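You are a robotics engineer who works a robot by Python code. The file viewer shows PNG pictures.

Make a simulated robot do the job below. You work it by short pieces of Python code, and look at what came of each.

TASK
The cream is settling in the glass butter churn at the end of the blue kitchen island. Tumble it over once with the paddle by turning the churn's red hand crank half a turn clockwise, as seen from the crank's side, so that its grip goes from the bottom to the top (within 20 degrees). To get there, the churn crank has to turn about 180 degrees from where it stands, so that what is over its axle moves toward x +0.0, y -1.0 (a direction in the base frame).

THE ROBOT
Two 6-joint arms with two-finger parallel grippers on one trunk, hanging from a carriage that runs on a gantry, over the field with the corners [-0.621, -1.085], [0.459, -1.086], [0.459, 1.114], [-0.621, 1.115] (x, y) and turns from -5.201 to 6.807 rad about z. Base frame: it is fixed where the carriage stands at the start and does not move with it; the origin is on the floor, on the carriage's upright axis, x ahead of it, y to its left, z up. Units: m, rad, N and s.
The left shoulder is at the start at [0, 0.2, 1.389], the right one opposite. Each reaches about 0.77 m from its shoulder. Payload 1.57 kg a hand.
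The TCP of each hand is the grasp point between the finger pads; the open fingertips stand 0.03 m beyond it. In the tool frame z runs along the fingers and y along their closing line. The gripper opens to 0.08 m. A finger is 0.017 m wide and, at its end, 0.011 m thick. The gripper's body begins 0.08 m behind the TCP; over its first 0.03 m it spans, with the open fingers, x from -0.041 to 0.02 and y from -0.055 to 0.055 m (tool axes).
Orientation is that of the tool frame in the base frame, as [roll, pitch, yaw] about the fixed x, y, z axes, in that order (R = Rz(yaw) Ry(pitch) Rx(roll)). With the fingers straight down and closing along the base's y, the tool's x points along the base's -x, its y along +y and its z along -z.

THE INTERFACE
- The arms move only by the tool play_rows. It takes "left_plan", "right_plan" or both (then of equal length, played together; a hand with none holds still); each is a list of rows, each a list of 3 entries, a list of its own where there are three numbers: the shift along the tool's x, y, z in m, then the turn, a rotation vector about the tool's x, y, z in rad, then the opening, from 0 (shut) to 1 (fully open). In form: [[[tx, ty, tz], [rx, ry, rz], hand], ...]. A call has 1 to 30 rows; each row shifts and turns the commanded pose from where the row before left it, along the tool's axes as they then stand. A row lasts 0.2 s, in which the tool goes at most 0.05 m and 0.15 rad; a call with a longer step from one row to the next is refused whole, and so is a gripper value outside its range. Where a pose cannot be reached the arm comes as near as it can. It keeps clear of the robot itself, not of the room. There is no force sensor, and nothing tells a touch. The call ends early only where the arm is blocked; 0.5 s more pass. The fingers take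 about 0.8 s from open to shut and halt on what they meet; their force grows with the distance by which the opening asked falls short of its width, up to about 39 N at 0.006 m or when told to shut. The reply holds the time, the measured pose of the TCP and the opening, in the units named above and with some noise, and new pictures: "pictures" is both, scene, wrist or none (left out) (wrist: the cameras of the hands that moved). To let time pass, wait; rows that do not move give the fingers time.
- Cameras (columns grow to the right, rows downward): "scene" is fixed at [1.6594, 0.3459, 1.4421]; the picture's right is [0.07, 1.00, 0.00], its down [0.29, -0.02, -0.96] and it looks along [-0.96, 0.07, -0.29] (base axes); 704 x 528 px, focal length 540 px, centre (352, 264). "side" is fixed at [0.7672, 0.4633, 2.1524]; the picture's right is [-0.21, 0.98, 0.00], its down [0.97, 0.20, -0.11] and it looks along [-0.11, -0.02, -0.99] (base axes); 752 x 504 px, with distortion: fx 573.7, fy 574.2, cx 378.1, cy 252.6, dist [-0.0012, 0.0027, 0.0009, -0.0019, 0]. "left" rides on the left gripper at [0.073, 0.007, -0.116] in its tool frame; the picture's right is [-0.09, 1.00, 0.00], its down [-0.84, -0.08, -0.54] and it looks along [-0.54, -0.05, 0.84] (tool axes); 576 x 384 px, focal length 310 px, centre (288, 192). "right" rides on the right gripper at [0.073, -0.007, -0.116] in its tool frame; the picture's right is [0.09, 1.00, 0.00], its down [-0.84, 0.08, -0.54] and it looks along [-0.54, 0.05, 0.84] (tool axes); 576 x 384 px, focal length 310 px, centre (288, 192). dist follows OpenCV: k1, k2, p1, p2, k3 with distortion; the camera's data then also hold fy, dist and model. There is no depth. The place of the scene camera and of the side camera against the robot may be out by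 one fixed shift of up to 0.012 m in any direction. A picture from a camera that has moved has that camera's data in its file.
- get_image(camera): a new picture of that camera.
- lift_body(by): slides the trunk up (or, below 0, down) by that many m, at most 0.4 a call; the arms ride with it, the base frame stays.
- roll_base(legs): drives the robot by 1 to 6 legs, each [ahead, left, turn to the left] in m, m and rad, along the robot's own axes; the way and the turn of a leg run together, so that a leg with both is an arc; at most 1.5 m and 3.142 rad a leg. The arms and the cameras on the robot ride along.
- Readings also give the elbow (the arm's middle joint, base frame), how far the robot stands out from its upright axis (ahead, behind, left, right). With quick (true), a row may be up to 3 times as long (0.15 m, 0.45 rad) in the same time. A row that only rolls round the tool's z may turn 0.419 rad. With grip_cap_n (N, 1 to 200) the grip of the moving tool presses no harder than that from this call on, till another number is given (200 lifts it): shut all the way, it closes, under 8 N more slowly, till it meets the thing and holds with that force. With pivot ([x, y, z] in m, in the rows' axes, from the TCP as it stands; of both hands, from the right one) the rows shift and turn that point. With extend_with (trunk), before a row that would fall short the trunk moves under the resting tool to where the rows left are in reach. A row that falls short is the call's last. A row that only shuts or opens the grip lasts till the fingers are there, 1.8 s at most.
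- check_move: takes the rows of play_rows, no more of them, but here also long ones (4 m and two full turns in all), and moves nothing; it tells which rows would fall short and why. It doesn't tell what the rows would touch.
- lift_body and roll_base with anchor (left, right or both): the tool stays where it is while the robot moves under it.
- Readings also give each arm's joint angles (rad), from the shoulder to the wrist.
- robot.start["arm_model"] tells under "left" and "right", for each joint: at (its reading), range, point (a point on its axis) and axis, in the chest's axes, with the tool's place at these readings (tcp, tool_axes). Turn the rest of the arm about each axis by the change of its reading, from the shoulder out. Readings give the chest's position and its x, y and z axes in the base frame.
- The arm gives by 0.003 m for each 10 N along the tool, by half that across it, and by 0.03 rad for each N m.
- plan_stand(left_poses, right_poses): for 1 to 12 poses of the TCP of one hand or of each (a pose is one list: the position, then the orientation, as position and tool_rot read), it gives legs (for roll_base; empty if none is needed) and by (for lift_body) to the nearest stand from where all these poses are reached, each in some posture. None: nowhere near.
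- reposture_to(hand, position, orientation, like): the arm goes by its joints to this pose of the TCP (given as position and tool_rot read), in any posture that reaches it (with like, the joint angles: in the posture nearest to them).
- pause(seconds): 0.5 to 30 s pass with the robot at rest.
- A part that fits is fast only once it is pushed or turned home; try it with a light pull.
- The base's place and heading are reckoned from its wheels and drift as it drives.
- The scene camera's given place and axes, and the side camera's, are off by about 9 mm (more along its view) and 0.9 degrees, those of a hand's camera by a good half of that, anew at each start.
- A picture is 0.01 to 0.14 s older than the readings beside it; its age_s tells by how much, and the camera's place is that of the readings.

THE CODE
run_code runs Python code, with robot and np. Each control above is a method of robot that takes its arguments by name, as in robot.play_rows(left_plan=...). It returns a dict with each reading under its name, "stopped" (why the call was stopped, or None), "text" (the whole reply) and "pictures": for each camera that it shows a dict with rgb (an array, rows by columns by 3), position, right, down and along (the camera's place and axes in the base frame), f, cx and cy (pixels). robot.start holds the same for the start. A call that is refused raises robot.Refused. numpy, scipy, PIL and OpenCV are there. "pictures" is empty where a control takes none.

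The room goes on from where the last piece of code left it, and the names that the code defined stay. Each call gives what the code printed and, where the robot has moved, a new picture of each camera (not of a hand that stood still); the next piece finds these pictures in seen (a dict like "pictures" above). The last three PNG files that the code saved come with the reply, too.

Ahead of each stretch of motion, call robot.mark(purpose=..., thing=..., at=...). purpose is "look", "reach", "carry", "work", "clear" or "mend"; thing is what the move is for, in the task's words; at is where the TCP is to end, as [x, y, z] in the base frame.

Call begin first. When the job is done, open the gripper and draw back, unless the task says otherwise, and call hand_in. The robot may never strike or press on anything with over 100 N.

Request:
begin()

```text
The code runs in /workdir/runs/start0.
time_s: 0.0
left_position: [0.52, 0.1994, 1.0388]
left_tool_rot: [3.141, 1.004, 3.141]
left_grip_width: 0.08
left_joint angles: [0.0, 0.225, 0.0, 1.74, 0.0, -0.96, 0.0]
left_elbow: [0.0972, 0.2022, 1.1029]
right_position: [0.5208, -0.1996, 1.0401]
right_tool_rot: [-3.14, 1.006, -3.141]
right_grip_width: 0.08
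right_joint angles: [0.0, 0.225, 0.0, 1.742, 0.0, -0.96, 0.0]
right_elbow: [0.1023, -0.1989, 1.1012]
trunk travel left (down, up): [-0.548, 0.088]
robot x, y, heading: [0.001, 0.0016, -0.002]
stands out: [0.55, 0.094, 0.263, 0.263]
chest position: [-0.0003, -0.0008, 1.3887]
chest axes: [[1.0, 0.0, 0.0], [0.0, 1.0, 0.0], [0.0, 0.0, 1.0]]
at 0 s; pictures: scene, right, left, side
```

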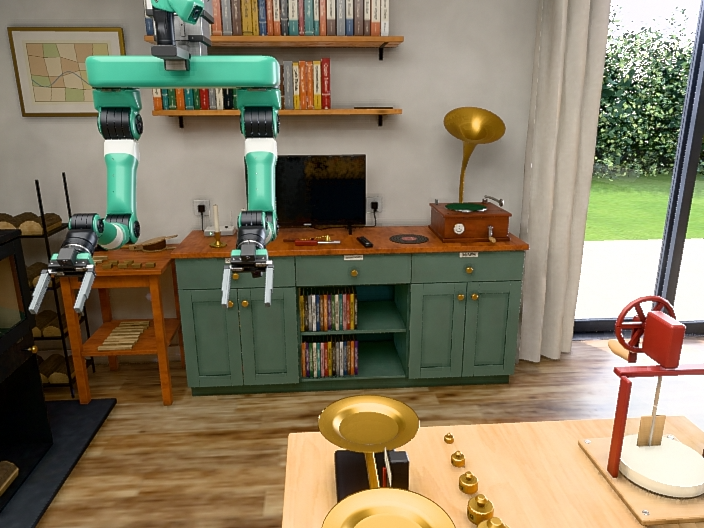

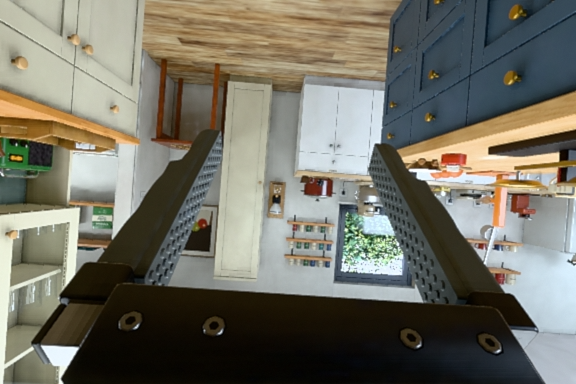

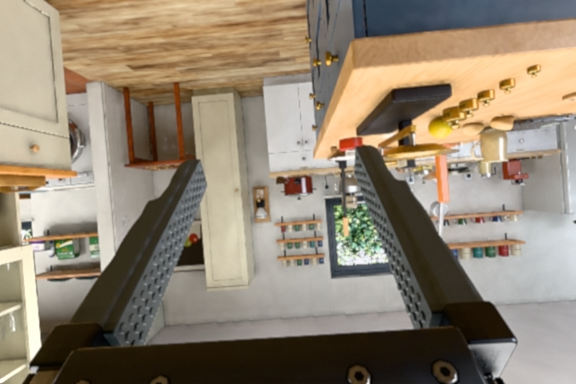

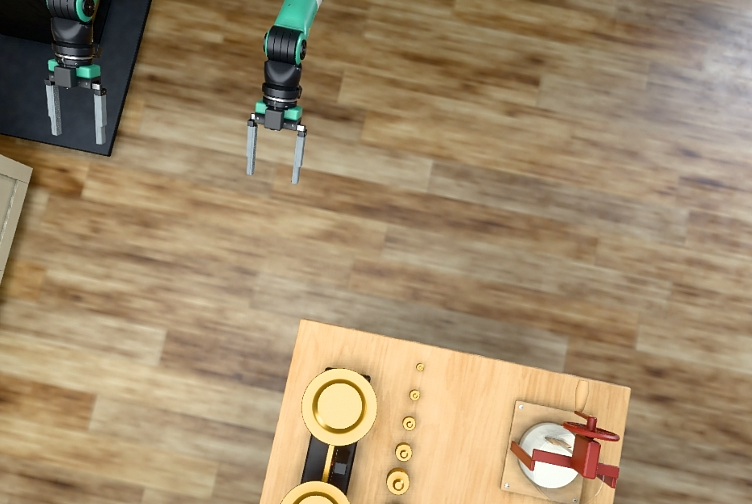

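```python
import json, numpy as np
from PIL import Image
S=robot.start
print(S.keys())
print(S['text'])
for k,p in S['pictures'].items():
    print(k,{a:(b if a!='rgb' else b.shape) for a,b in p.items()})
print(json.dumps(S['arm_model'],default=str))
def crop(rgb,box,s,name):
    im=Image.fromarray(np.asarray(rgb).astype(np.uint8)).crop(box)
    im=im.resize((im.width*s,im.height*s),Image.BICUBIC); im.save(name)
crop(S['pictures']['scene']['rgb'],(574,280,704,528),5,'scene_c.png')
crop(S['pictures']['side']['rgb'],(490,364,650,504),7,'side_c.png')
```

```text
dict_keys(['stopped', 'text', 'time_s', 'left_position', 'left_tool_rot', 'left_grip_width', 'left_joint angles', 'left_elbow', 'right_position', 'right_tool_rot', 'right_grip_width', 'right_joint angles', 'right_elbow', 'trunk travel left (down, up)', 'robot x, y, heading', 'stands out', 'chest position', 'chest axes', 'pictures', 'arm_model'])
time_s: 0.0
left_position: [0.52, 0.1994, 1.0388]
left_tool_rot: [3.141, 1.004, 3.141]
left_grip_width: 0.08
left_joint angles: [0.0, 0.225, 0.0, 1.74, 0.0, -0.96, 0.0]
left_elbow: [0.0972, 0.2022, 1.1029]
right_position: [0.5208, -0.1996, 1.0401]
right_tool_rot: [-3.14, 1.006, -3.141]
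right_grip_width: 0.08
right_joint angles: [0.0, 0.225, 0.0, 1.742, 0.0, -0.96, 0.0]
right_elbow: [0.1023, -0.1989, 1.1012]
trunk travel left (down, up): [-0.548, 0.088]
robot x, y, heading: [0.001, 0.0016, -0.002]
stands out: [0.55, 0.094, 0.263, 0.263]
chest position: [-0.0003, -0.0008, 1.3887]
chest axes: [[1.0, 0.0, 0.0], [0.0, 1.0, 0.0], [0.0, 0.0, 1.0]]
scene {'position': array([1.6594, 0.3459, 1.4421]), 'right': array([0.0683, 0.9977, 0.    ]), 'down': array([ 0.287 , -0.0196, -0.9577]), 'along': array([-0.9555,  0.0654, -0.2877]), 'f': 540.3, 'cx': 352.0, 'cy': 264.0, 'age_s': 0.093, 'rgb': (528, 704, 3)}
right {'position': array([ 0.3826, -0.2055,  1.0421]), 'right': array([-0.048 ,  0.9959, -0.0777]), 'down': array([-0.0111,  0.0772,  0.9969]), 'along': array([0.9987, 0.0488, 0.0074]), 'f': 309.6, 'cx': 288.0, 'cy': 192.0, 'age_s': 0.114, 'rgb': (384, 576, 3)}
left {'position': array([0.3844, 0.2071, 1.0411]), 'right': array([0.0481, 0.9958, 0.0775]), 'down': array([-0.0083, -0.0772,  0.997 ]), 'along': array([ 0.9988, -0.0486,  0.0046]), 'f': 309.6, 'cx': 288.0, 'cy': 192.0, 'age_s': 0.089, 'rgb': (384, 576, 3)}
side {'position': array([0.7672, 0.4633, 2.1524]), 'right': array([-0.2054,  0.9787,  0.    ]), 'down': array([ 0.9725,  0.2041, -0.1119]), 'along': array([-0.1095, -0.023 , -0.9937]), 'f': 573.7, 'cx': 378.1, 'cy': 252.6, 'fy': 574.2, 'dist': array([-0.0012,  0.0027,  0.0009, -0.0019,  0.    ]), 'model': 'radial', 'age_s': 0.1, 'rgb': (504, 752, 3)}
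{"left": {"at": [0.0, 0.2248, 0.0, 1.73992, 0.0, -0.95993, -0.00017], "range": [[-1.8675, 1.8675], [-1.15192, 2.16421], [0.0, 0.0], [0.03491, 2.56563], [-2.86234, 2.86234], [-0.95993, 2.00713], [-3.00197, 3.00197]], "point": [[0.0, 0.1996, 0.0952], [0.0, 0.1996, 0.0], [0.0202, 0.1996, -0.0886], [0.1001, 0.1996, -0.2878], [0.1824, 0.1996, -0.2898], [0.33, 0.1996, -0.2284], [0.3891, 0.1996, -0.266]], "axis": [[0.0, 0.0, 1.0], [0.0, -1.0, 0.0], [0.0, 0.0, 0.0], [0.0, -1.0, 0.0], [-0.9234, 0.0, -0.3838], [0.0, -1.0, 0.0], [-0.844, 0.0, 0.5363]], "slides": [false, false, false, false, false, false, false], "tcp": [0.5199, 0.1996, -0.3491], "tool_axes": [[-0.5363, 0.0001, -0.844], [0.0, 1.0, 0.0001], [0.844, 0.0, -0.5363]]}, "right": {"at": [0.0, 0.22445, 0.0, 1.74166, -0.00017, -0.95993, 0.00017], "range": [[-1.8675, 1.8675], [-1.15192, 2.16421], [0.0, 0.0], [0.03491, 2.56563], [-2.86234, 2.86234], [-0.95993, 2.00713], [-3.00197, 3.00197]], "point": [[0.0, -0.1996, 0.0952], [0.0, -0.1996, 0.0], [0.0202, -0.1996, -0.0886], [0.1, -0.1996, -0.2878], [0.1823, -0.1996, -0.2897], [0.3298, -0.1996, -0.2281], [0.389, -0.1996, -0.2656]], "axis": [[0.0, 0.0, -1.0], [0.0, -1.0, 0.0], [0.0, 0.0, 0.0], [0.0, -1.0, 0.0], [0.9228, 0.0, 0.3852], [-0.0001, -1.0, 0.0001], [0.8449, -0.0001, -0.535]], "slides": [false, false, false, false, false, false, false], "tcp": [0.5199, -0.1996, -0.3485], "tool_axes": [[-0.535, 0.0001, -0.8449], [0.0001, 1.0, 0.0], [0.8449, -0.0001, -0.535]]}}
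at 0 s; pictures: scene_c.png, side_c.png
```

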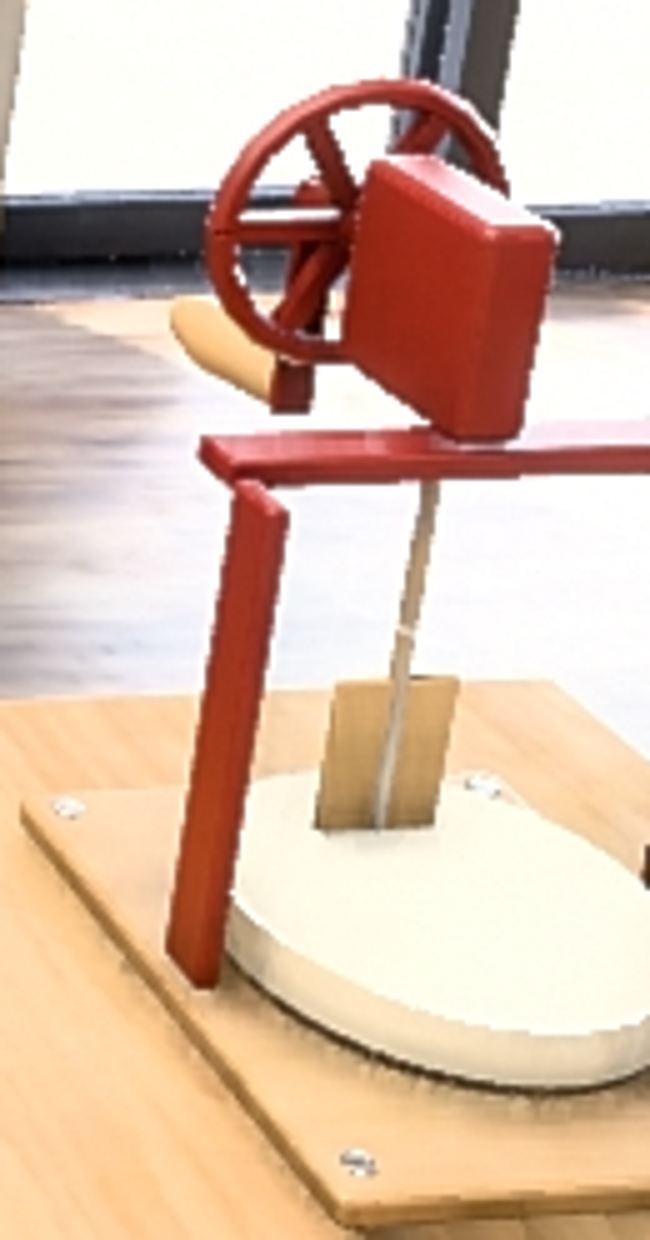

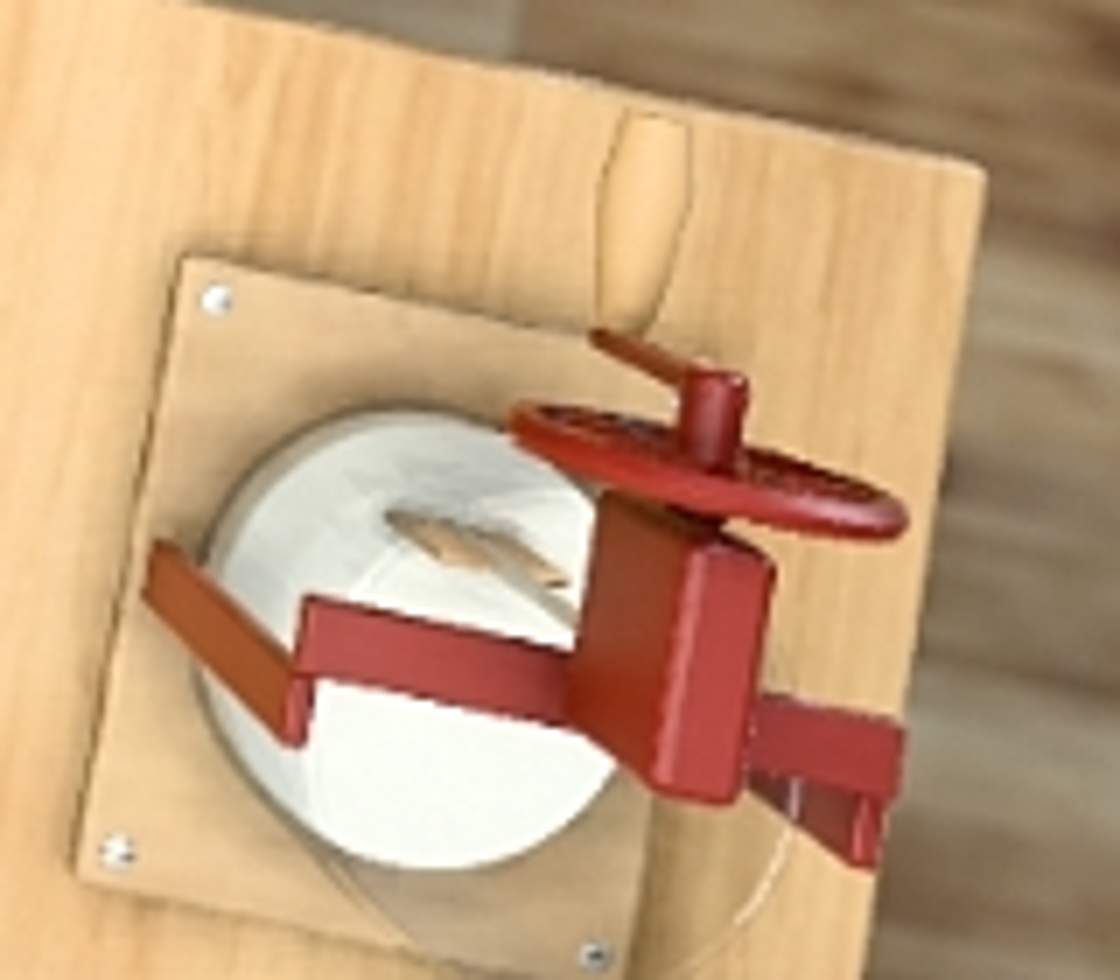

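```python
import cv2
from scipy.spatial.transform import Rotation as Rot
def ray(p,u,v):
    fy=p.get('fy',p['f'])
    x=(u-p['cx'])/p['f']; y=(v-p['cy'])/fy
    if 'dist' in p:
        K=np.array([[p['f'],0,p['cx']],[0,fy,p['cy']],[0,0,1]])
        x,y=cv2.undistortPoints(np.array([[[u,v]]],float),K,np.array(p['dist'],float)).ravel()
    d=x*np.array(p['right'])+y*np.array(p['down'])+np.array(p['along'])
    return np.array(p['position']),d/np.linalg.norm(d)
def proj(p,X):
    d=np.array(X)-p['position']; z=d@p['along']
    return np.array([p['cx']+p['f']*(d@p['right'])/z, p['cy']+p.get('fy',p['f'])*(d@p['down'])/z])
def tri(rs):
    A=np.zeros((3,3));b=np.zeros(3)
    for o,d in rs:
        M=np.eye(3)-np.outer(d,d);A+=M;b+=M@o
    X=np.linalg.solve(A,b)
    return X,[round(float(np.linalg.norm(np.cross(X-o,d))),4) for o,d in rs]
sc=S['pictures']['scene'];sd=S['pictures']['side']
def A(u,v): return (574+u/5,280+v/5)
def B(u,v): return (490+u/7,364+v/7)
pts={'tip':(A(178,316),B(660,115)),'gripbase':(A(280,380),B(622,335)),'hubend':(A(312,205),B(718,375)),
'screw1':(A(68,806),B(215,299)),'screw2':(A(357,1162),B(117,851)),'cornerR':((289,433),(301,320)),'cornerL':(A(552,682),B(985,168)),
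'wheelL':(A(215,235),B(515,422)),'postTop':(A(262,495),B(295,712)),'barcorner':(A(203,437),B(305,597)),'plate1':(A(20,798),B(183,258)),'plate2':(A(340,1208),B(76,878)),
'boxtopfar':(A(520,232),B(700,795)),'boxtopnear':(A(405,157),B(735,550))}
for k,(a,b) in pts.items():
    X,e=tri([ray(sc,*a),ray(sd,*b)]);print(k,X.round(4),e)
for h in ['left','right']:
    R=Rot.from_euler('xyz',S[h+'_tool_rot']).as_matrix();P=np.array(S[h+'_position'])
    for s in(-1,1):
        X=P+R@np.array([0,s*0.0455,0.03]);print(h,s,X.round(3),proj(sc,X).round(1),proj(sd,X).round(1))
crop(sc['rgb'],(10,220,300,330),4,'a.png');crop(sd['rgb'],(20,50,330,200),4,'b.png')
crop(sc['rgb'],(600,285,690,385),10,'c.png')
```

```text
tip [0.8023 0.8739 1.0262] [0.004, 0.004]
gripbase [0.863  0.8739 1.0305] [0.002, 0.002]
hubend [0.8622 0.8761 1.0941] [0.0023, 0.0023]
screw1 [0.8911 0.8032 0.8861] [0.0008, 0.0008]
screw2 [1.0582 0.8038 0.8856] [0.0005, 0.0005]
cornerR [0.8081 0.2937 0.8694] [0.0034, 0.0034]
cornerL [0.8039 1.0383 0.8689] [0.0002, 0.0002]
wheelL [0.8851 0.8283 1.0942] [0.0009, 0.0009]
postTop [0.9755 0.7987 1.0512] [0.0009, 0.0009]
barcorner [0.9457 0.7957 1.0546] [0.0001, 0.0001]
plate1 [0.8812 0.7918 0.883 ] [0.0011, 0.0011]
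plate2 [1.0694 0.7936 0.8805] [0.0012, 0.0012]
boxtopfar [0.9597 0.8762 1.1262] [0.0019, 0.0019]
boxtopnear [0.9009 0.8764 1.1261] [0.0005, 0.0005]
left -1 [0.545 0.154 1.023] [228.7 303.5] [250.2 176.7]
left 1 [0.545 0.245 1.023] [270.9 302.5] [294.3 185.8]
right -1 [ 0.546 -0.245  1.024] [ 38.  307.6] [ 58.1 137.3]
right 1 [ 0.546 -0.154  1.024] [ 82.2 306.6] [101.6 146.3]
at 0 s; pictures: a.png, b.png, c.png
```

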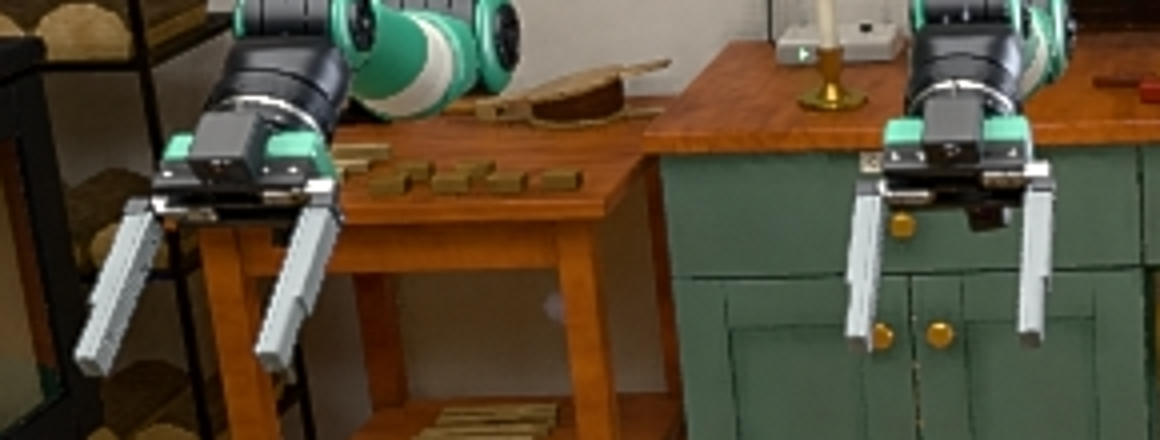

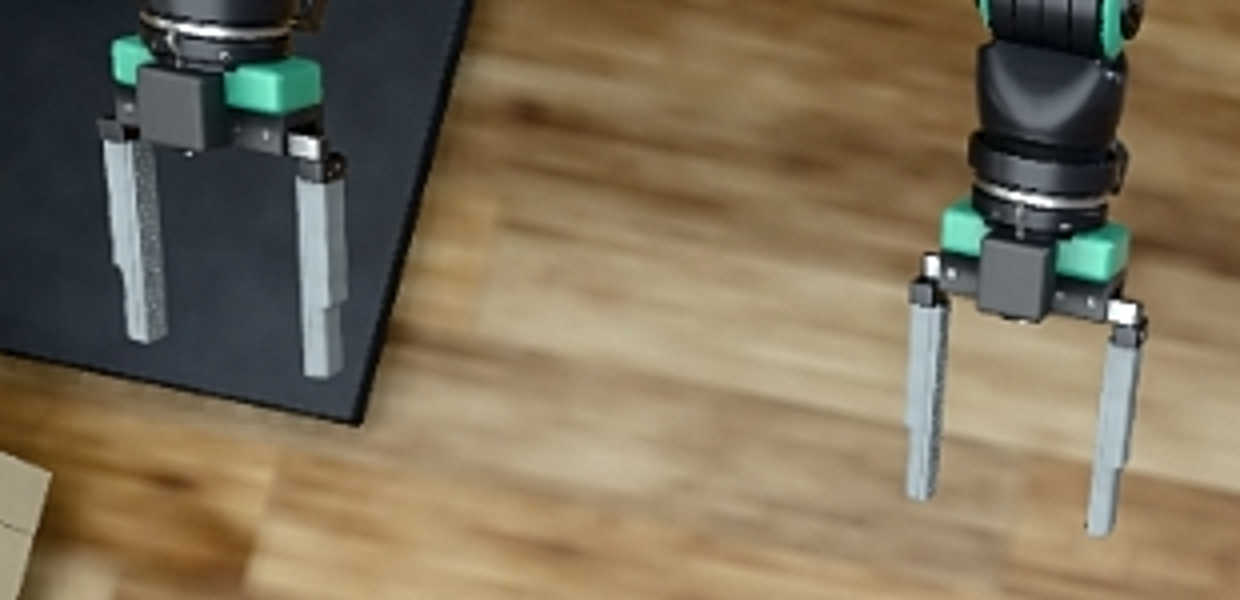

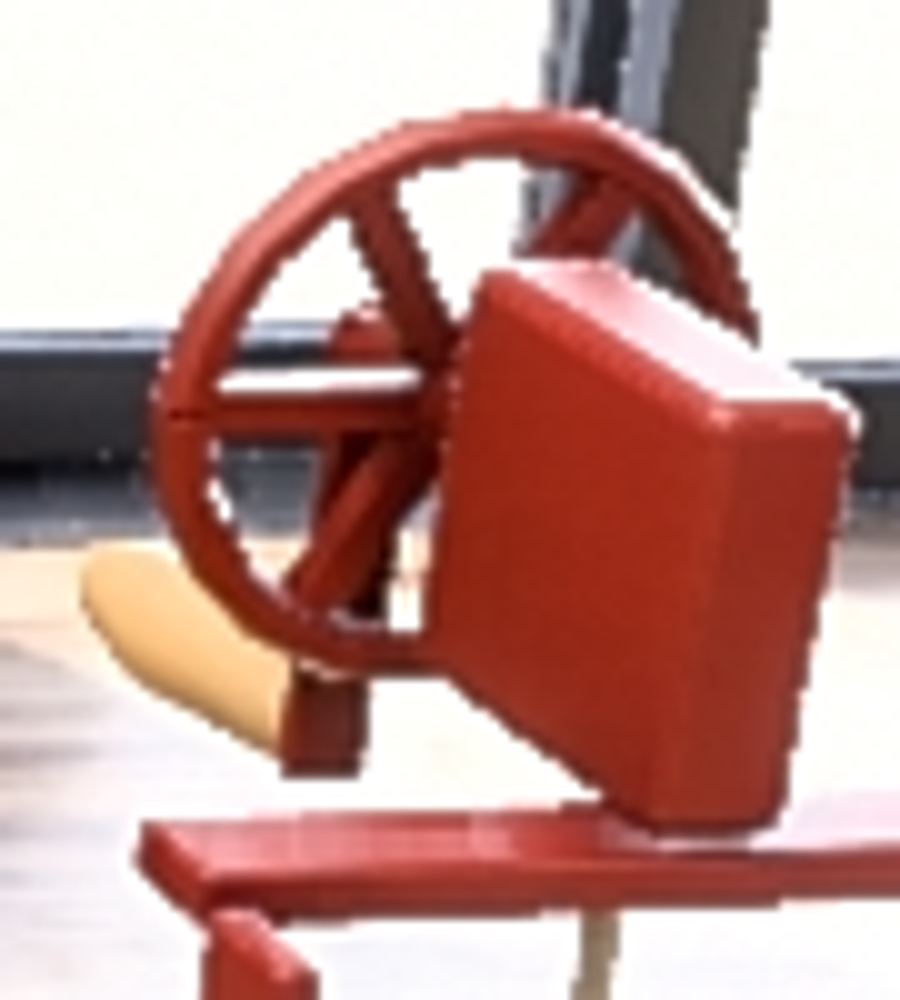

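```python
from scipy.optimize import least_squares
AM=S['arm_model']
def fk(h,q):
    m=AM[h];T=np.eye(4)
    for i in range(7):
        ax=np.array(m['axis'][i]);n=np.linalg.norm(ax)
        if n<1e-6: continue
        R=Rot.from_rotvec(ax/n*(q[i]-m['at'][i])).as_matrix();p=np.array(m['point'][i])
        M=np.eye(4);M[:3,:3]=R;M[:3,3]=p-R@p;T=T@M
    R0=Rot.from_matrix(np.array(m['tool_axes']).T).as_matrix()
    return T[:3,:3]@np.array(m['tcp'])+T[:3,3],T[:3,:3]@R0
idx=[0,1,3,4,5,6]
def ik(h,P,R,q0):
    def f(x):
        q=np.zeros(7);q[idx]=x;p,r=fk(h,q)
        return np.r_[p-P,0.2*Rot.from_matrix(r.T@R).as_rotvec()]
    s=least_squares(f,np.array(q0)[idx]);q=np.zeros(7);q[idx]=s.x
    return q,np.linalg.norm(s.fun)
RH=np.array([[0,0,1],[0,1,0],[-1,0,0]],float)
def Rx(a): return Rot.from_rotvec([a,0,0]).as_matrix()
C=np.array([0.828,0.878,1.095]);rad=0.066
def arc(C,rad,roll0,n=12):
    return [(C+Rx(a)@np.array([0,0,-rad]),Rx(a+roll0)@RH) for a in np.linspace(0,np.pi,n+1)]
np.set_printoptions(suppress=True,linewidth=160)
for base in [(0.22,0.68,1.389),(0.22,0.68,1.27),(0.2,0.68,1.25),(0.24,0.55,1.389),(0.22,0.56,1.3),(0.24,0.8,1.389),(0.26,0.68,1.477)]:
    q=np.array(AM['left']['at']);print(base)
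    for i,(P,R) in enumerate(arc(C,rad,-0.3)):
        q,e=ik('left',P-np.array(base),R,q)
        if i%2==0: print('  ',q.round(2),round(e,4))
poses=[list(P)+list(Rot.from_matrix(R).as_euler('xyz')) for P,R in arc(C,rad,-0.3,6)]
r=robot.plan_stand(left_poses=poses);print(r['text'])
print(tri([ray(sc,369,420),ray(sd,339,407)]))
```

```text
(0.22, 0.68, 1.389)
   [-0.    0.49  0.    0.75  0.01  0.33  0.29] 0.0
   [ 0.08  0.47  0.    0.82 -0.29  0.29  0.06] 0.0
   [ 0.14  0.44  0.    0.99 -0.79  0.2   0.03] 0.0
   [ 0.17  0.42  0.    1.17 -1.65  0.17  0.38] 0.0
   [ 0.14  0.4   0.    1.33 -2.4   0.22  0.62] 0.0
   [ 0.08  0.4   0.    1.44 -2.84  0.28  0.53] 0.0
   [-0.    0.4   0.    1.47 -3.16  0.3   0.31] 0.0
(0.22, 0.68, 1.27)
   [-0.    0.39  0.    1.43 -0.02 -0.25  0.32] 0.0
   [ 0.08  0.4   0.    1.45  0.29 -0.29 -0.5 ] 0.0
   [ 0.14  0.43  0.    1.51  0.38 -0.4  -1.1 ] 0.0
   [ 0.17  0.46  0.    1.6   0.34 -0.51 -1.57] 0.0
   [ 0.14  0.5   0.    1.68  0.25 -0.62 -2.  ] 0.0
   [ 0.08  0.53  0.    1.74  0.13 -0.7  -2.41] 0.0
   [-0.    0.55  0.    1.76 -0.01 -0.73 -2.84] 0.0
(0.2, 0.68, 1.25)
   [-0.    0.47  0.    1.38 -0.01 -0.28  0.31] 0.0
   [ 0.08  0.48  0.    1.4   0.25 -0.32 -0.46] 0.0
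   [ 0.14  0.51  0.    1.46  0.34 -0.42 -1.06] 0.0
   [ 0.16  0.55  0.    1.53  0.32 -0.53 -1.55] 0.0
   [ 0.14  0.59  0.    1.6   0.23 -0.64 -1.98] 0.0
   [ 0.08  0.63  0.    1.66  0.12 -0.72 -2.41] 0.0
   [-0.    0.64  0.    1.68 -0.01 -0.74 -2.84] 0.0
(0.24, 0.55, 1.389)
   [ 0.34  0.5   0.    0.73  2.33 -0.48 -2.09] 0.0
   [ 0.42  0.55  0.    0.67  2.22 -0.54 -2.52] 0.0
   [ 0.47  0.55  0.    0.79  1.99 -0.52 -2.79] 0.0
   [ 0.49  0.52  0.    0.99  1.68 -0.5  -2.97] 0.0
   [ 0.47  0.48  0.    1.19  1.37 -0.48 -3.14] 0.0
   [ 0.42  0.45  0.    1.36  1.09 -0.48 -3.36] 0.0
   [ 0.34  0.41  0.    1.46  0.88 -0.45 -3.67] 0.0
(0.22, 0.56, 1.3)
   [ 0.3   0.46  0.    1.19  1.31 -0.31 -1.  ] 0.0
   [ 0.38  0.5   0.    1.16  1.35 -0.39 -1.56] 0.0
   [ 0.43  0.54  0.    1.19  1.23 -0.46 -1.94] 0.0
   [ 0.45  0.56  0.    1.29  1.05 -0.52 -2.25] 0.0
   [ 0.43  0.57  0.    1.41  0.85 -0.59 -2.55] 0.0
   [ 0.38  0.57  0.    1.53  0.67 -0.64 -2.88] 0.0
   [ 0.3   0.55  0.    1.61  0.51 -0.65 -3.26] 0.0
(0.24, 0.8, 1.389)
   [-0.32  0.49  0.    0.75  0.8   0.46 -0.45] 0.0
   [-0.24  0.42  0.    0.92  0.81  0.34 -1.  ] 0.0
   [-0.18  0.36  0.    1.12  1.09  0.2  -1.83] 0.0
   [-0.15  0.33  0.    1.3   1.96  0.16 -3.23] 0.0
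   [-0.18  0.34  0.    1.43  2.41  0.27 -4.22] 0.0
   [-0.24  0.36  0.    1.5   2.43  0.37 -4.78] 0.0
   [-0.32  0.4   0.    1.47  2.3   0.44 -5.19] 0.0
(0.26, 0.68, 1.477)
   [-0.    0.56  0.    0.25  0.01  0.71  0.3 ] 0.0166
   [ 0.09  0.57  0.    0.25 -0.13  0.72 -0.13] 0.012
   [ 0.16  0.54  0.    0.37 -0.26  0.68 -0.55] 0.0
   [ 0.19  0.36  0.    0.86 -0.51  0.39 -0.8 ] 0.0
   [ 0.16  0.3   0.    1.12 -0.81  0.22 -0.99] 0.0
   [ 0.09  0.26  0.    1.28 -1.24  0.1  -1.08] 0.0
   [-0.    0.25  0.    1.33 -0.41 -0.01 -2.43] 0.0
legs: [[0.375, 0.45, 0.0]]
by: -0.1
(array([0.95579615, 0.42168203, 0.98586344]), [0.0021, 0.0021])
at 0 s; pictures: scene, side
```

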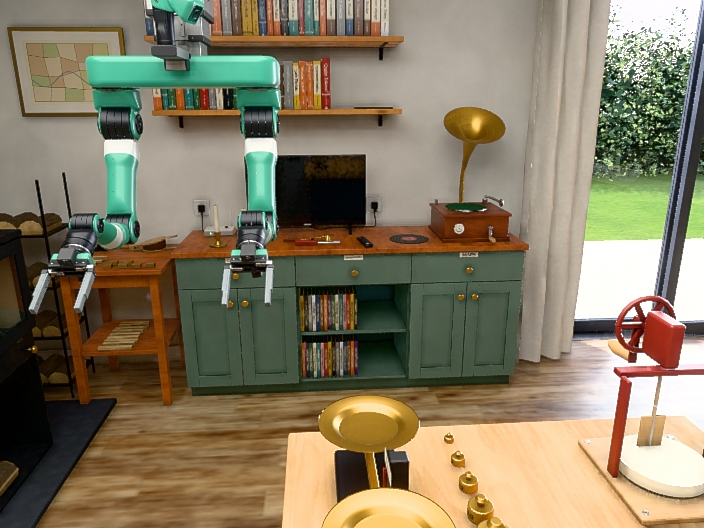

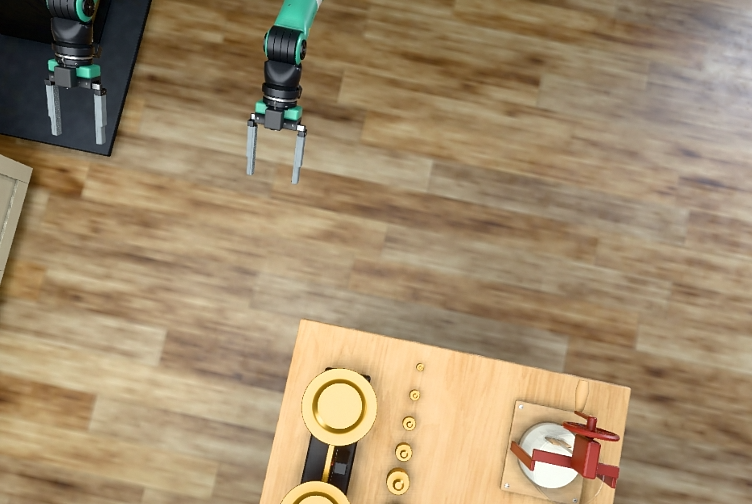

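```python
robot.mark(purpose="reach",thing="the churn's red hand crank",at=[0.72,0.877,1.04])
r1=robot.roll_base(legs=[[0.198,0.677,0.0]])
print(r1['text'])
V1=robot.get_image(camera='left')['pictures']['left']
print({a:b for a,b in V1.items() if a!='rgb'})
crop(V1['rgb'],(188,110,388,340),5,'a.png')
```

```text
time_s: 3.9
left_position: [0.7157, 0.8738, 1.0389]
left_tool_rot: [-3.141, 1.006, -3.137]
left_grip_width: 0.08
left_joint angles: [0.0, 0.225, 0.0, 1.74, 0.0, -0.96, 0.0]
left_elbow: [0.2976, 0.8749, 1.1003]
right_position: [0.7171, 0.4749, 1.0406]
right_tool_rot: [-3.141, 1.008, -3.138]
right_grip_width: 0.08
right_joint angles: [0.0, 0.225, 0.0, 1.742, 0.0, -0.96, 0.0]
right_elbow: [0.2962, 0.4737, 1.1032]
trunk travel left (down, up): [-0.548, 0.088]
robot x, y, heading: [0.1989, 0.6726, 0.001]
stands out: [0.55, 0.094, 0.263, 0.263]
chest position: [0.1957, 0.6736, 1.3874]
chest axes: [[1.0, 0.0029, 0.0], [-0.0029, 1.0, -0.0002], [0.0, 0.0002, 1.0]]
{'position': array([0.579 , 0.8809, 1.0397]), 'right': array([0.0475, 0.9959, 0.0775]), 'down': array([-0.0087, -0.0771,  0.997 ]), 'along': array([ 0.9989, -0.048 ,  0.005 ]), 'f': 309.6, 'cx': 288.0, 'cy': 192.0, 'age_s': 0.113}
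at 4 s; pictures: scene, right, left, side, a.png
```

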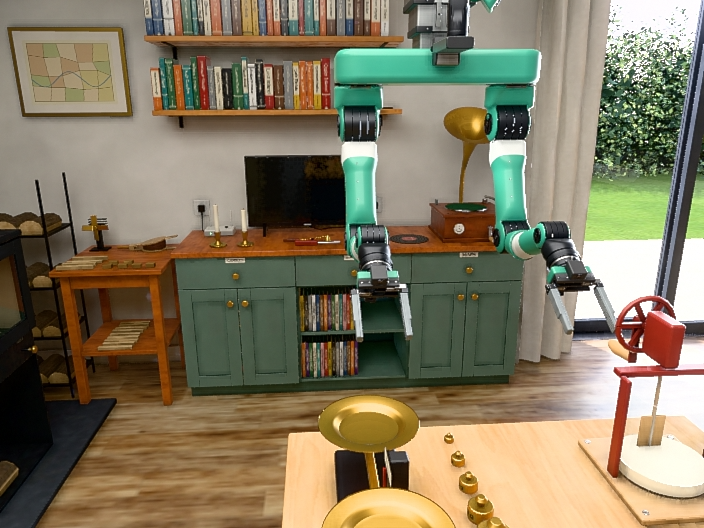

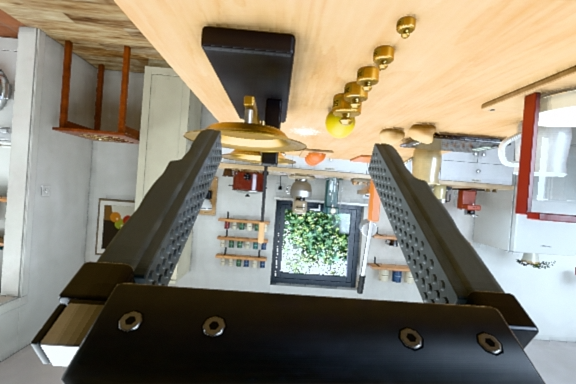

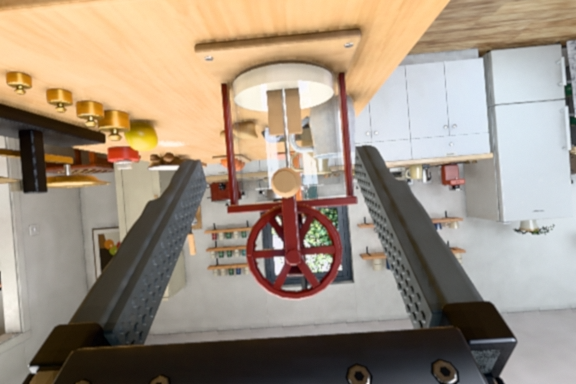

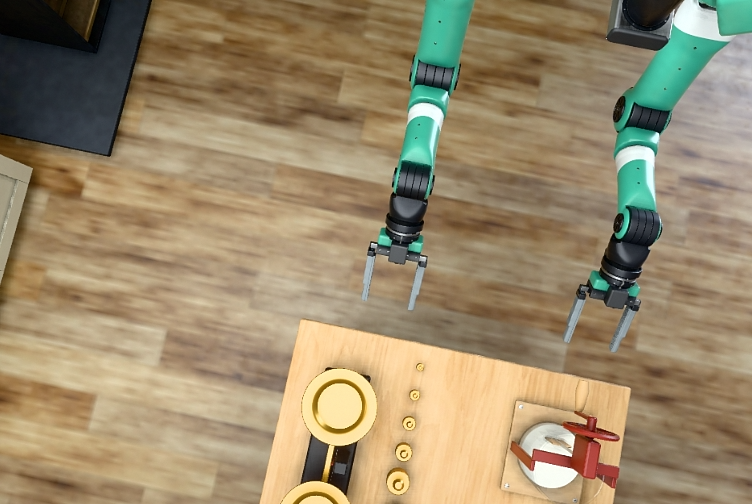

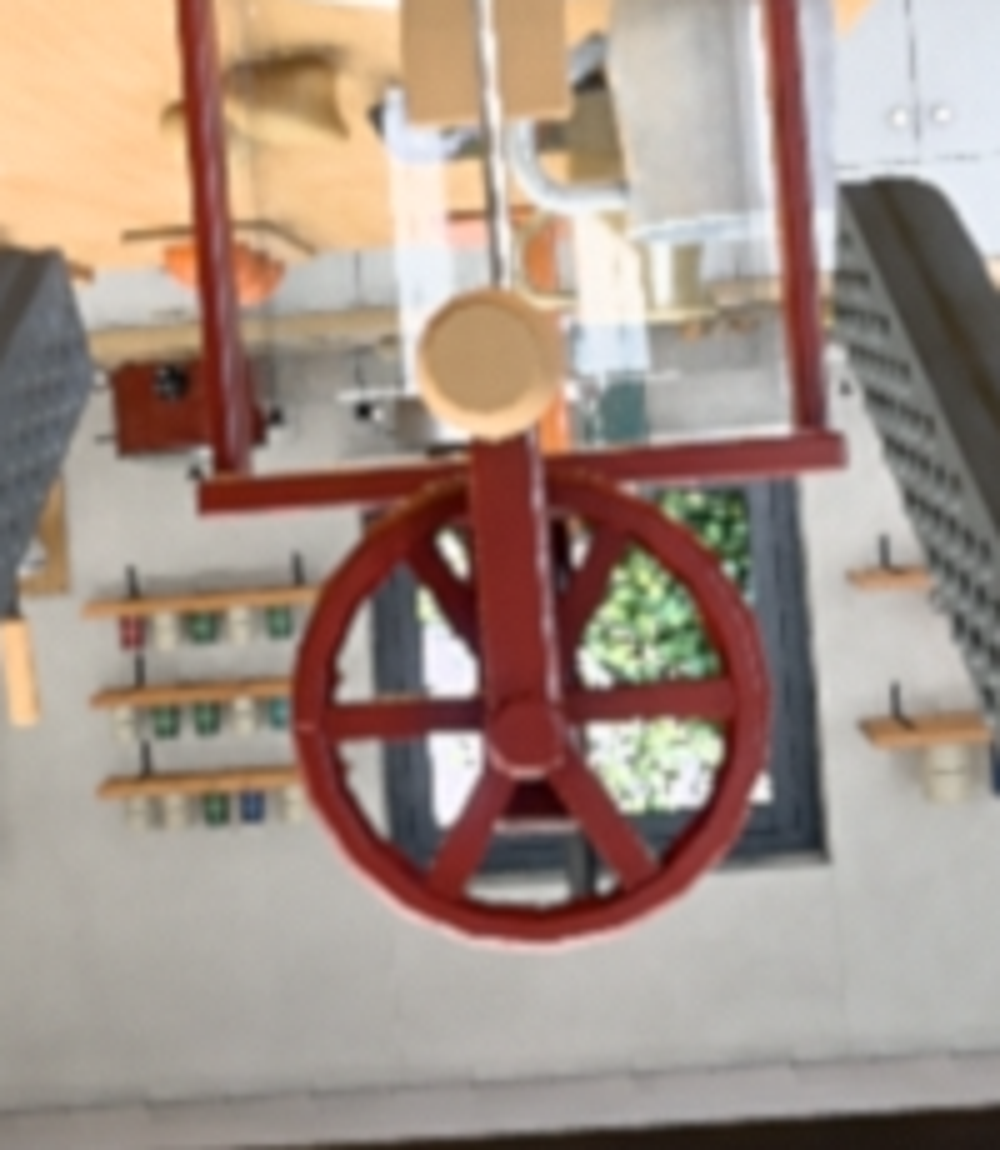

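```python
seen1=dict(seen)
robot.mark(purpose="reach",thing="the churn's red hand crank",at=[0.716,0.874,0.91])
r2=robot.lift_body(by=-0.13)
print(r2['text'])
g=robot.get_image(camera='left');V2=g['pictures']['left']
print({a:b for a,b in V2.items() if a!='rgb'})
crop(V2['rgb'],(188,154,388,384),5,'a.png')
```

```text
time_s: 6.1
left_position: [0.7165, 0.8749, 0.9098]
left_tool_rot: [-3.141, 1.006, -3.137]
left_grip_width: 0.08
left_joint angles: [0.0, 0.225, 0.0, 1.738, 0.0, -0.958, 0.0]
left_elbow: [0.2963, 0.8716, 0.9731]
right_position: [0.7184, 0.475, 0.9102]
right_tool_rot: [-3.141, 1.008, -3.138]
right_grip_width: 0.08
right_joint angles: [0.0, 0.225, 0.0, 1.742, 0.0, -0.96, 0.0]
right_elbow: [0.2977, 0.4752, 0.9707]
trunk travel left (down, up): [-0.418, 0.218]
robot x, y, heading: [0.199, 0.6729, 0.001]
stands out: [0.55, 0.094, 0.263, 0.263]
chest position: [0.1965, 0.6737, 1.2585]
chest axes: [[1.0, 0.0029, 0.0], [-0.0029, 1.0, 0.0], [0.0, 0.0, 1.0]]
{'position': array([0.5801, 0.882 , 0.9107]), 'right': array([0.0452, 0.996 , 0.0777]), 'down': array([-0.0087, -0.0774,  0.997 ]), 'along': array([ 0.999 , -0.0457,  0.0052]), 'f': 309.6, 'cx': 288.0, 'cy': 192.0, 'age_s': 0.105}
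at 6 s; pictures: scene, right, left, side, a.png
```

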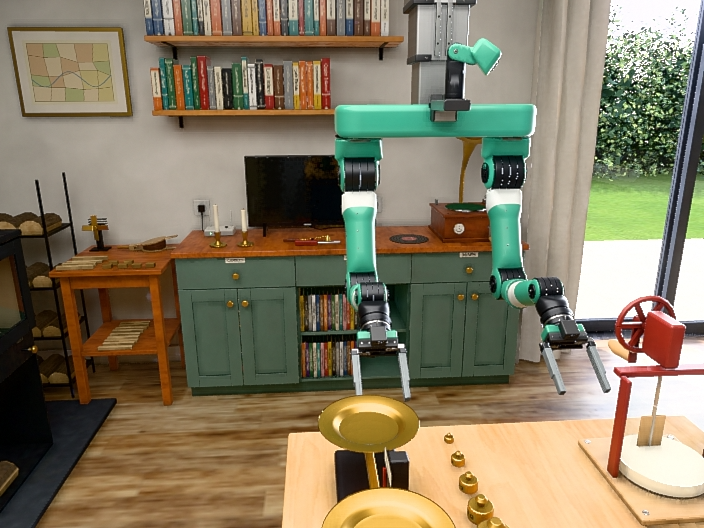

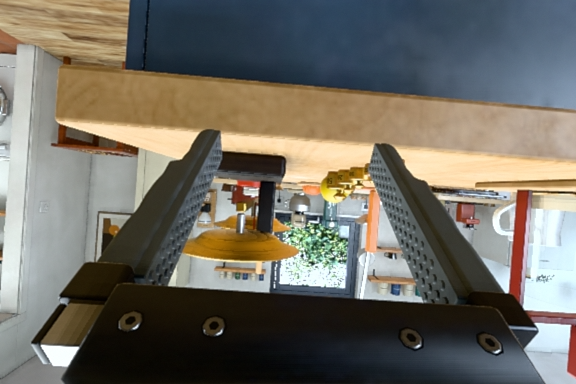

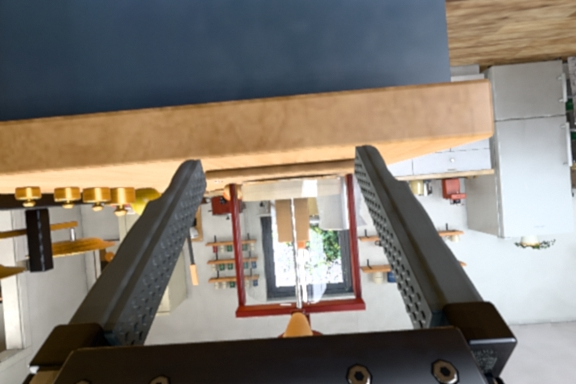

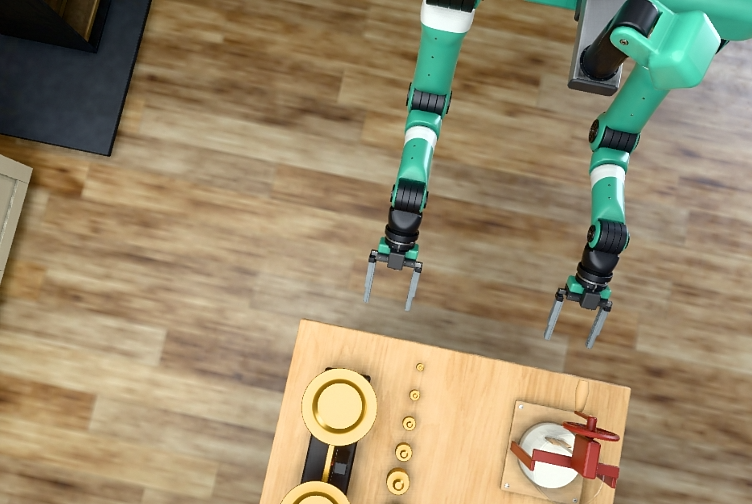

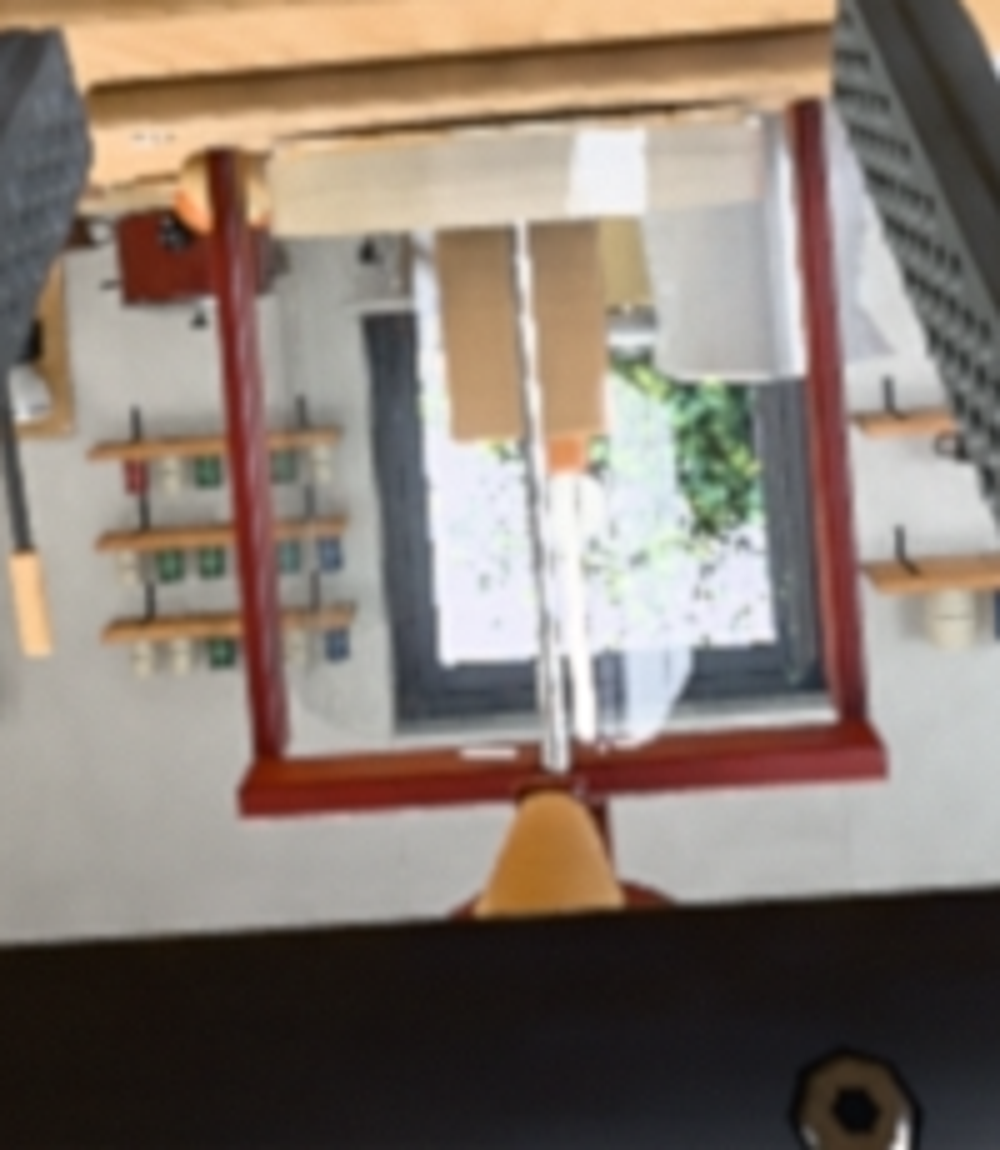

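```python
seen2=dict(seen)
def C1(u,v): return (188+u/5,110+v/5)
def C2(u,v): return (188+u/5,154+v/5)
for k,a,b in [('barL',C1(199,516),C2(240,815)),('barR',C1(848,466),C2(887,777)),('paddleL',C1(408,125),C2(452,441)),('paddleR',C1(572,116),C2(610,431))]:
    print(k,tri([ray(V1,*a),ray(V2,*b)]))
def atx(p,uv,x):
    o,d=ray(p,*uv);return o+d*(x-o[0])/d[0]
print('tip',atx(V1,C1(487,359),0.802),'fat',atx(V1,C1(492,365),0.825),'hub',atx(V1,C1(527,733),0.858),'wheel',atx(V1,C1(532,707),0.885))
print('dia',np.linalg.norm(atx(V1,C1(418,365),0.825)-atx(V1,C1(566,365),0.825)))
for rr,ss in[(r1,seen1),(r2,seen2)]:
  for h in ['left']:
    R=Rot.from_euler('xyz',rr[h+'_tool_rot']).as_matrix();P=np.array(rr[h+'_position'])
    for s in(-1,1):
        X=P+R@np.array([0,s*0.0455,0.03]);print(h,s,X.round(4),proj(sc,X).round(1),proj(sd,X).round(1),proj(ss['left'],X).round(1))
def tile(items,name):
    ims=[Image.fromarray(np.asarray(r).astype(np.uint8)).crop(b).resize(((b[2]-b[0])*s,(b[3]-b[1])*s),Image.BICUBIC) for r,b,s in items]
    W=max(i.width for i in ims);H=sum(i.height for i in ims);o=Image.new('RGB',(W,H));y=0
    for i in ims:o.paste(i,(0,y));y+=i.height
    o.save(name)
tile([(seen1['scene']['rgb'],(540,300,660,370),8),(seen2['scene']['rgb'],(540,350,660,410),8)],'a.png')
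tile([(seen1['side']['rgb'],(535,320,655,390),8),(seen2['side']['rgb'],(535,320,655,390),8)],'b.png')
crop(V1['rgb'],(170,130,400,200),5,'c.png')
```

```text
barL (array([0.95853923, 0.78729258, 1.06200998]), [0.0011, 0.0011])
barR (array([0.95769157, 0.94653669, 1.06165047]), [0.0007, 0.0007])
paddleL (array([0.94942932, 0.84766363, 0.97170124]), [0.0013, 0.0013])
paddleR (array([0.95230751, 0.88628507, 0.97240977]), [0.0006, 0.0006])
tip [0.802      0.86888282 1.03333729] fat [0.825      0.86836355 1.0336952 ] hub [0.858      0.86783869 1.09963769] wheel [0.885      0.86796204 1.10036183]
dia 0.02357853612243851
left -1 [0.7412 0.8284 1.0229] [571.7 331.5] [564.4 342.9] [201.6 165.4]
left 1 [0.7409 0.9194 1.0228] [617.7 330.1] [610.6 352.5] [374.7 150.9]
left -1 [0.742  0.8295 0.8938] [564.8 391.9] [545.6 340.7] [200.7 165.1]
left 1 [0.7417 0.9205 0.8937] [609.3 390.2] [587.  349.3] [374.  150.7]
at 6 s; pictures: a.png, b.png, c.png
```

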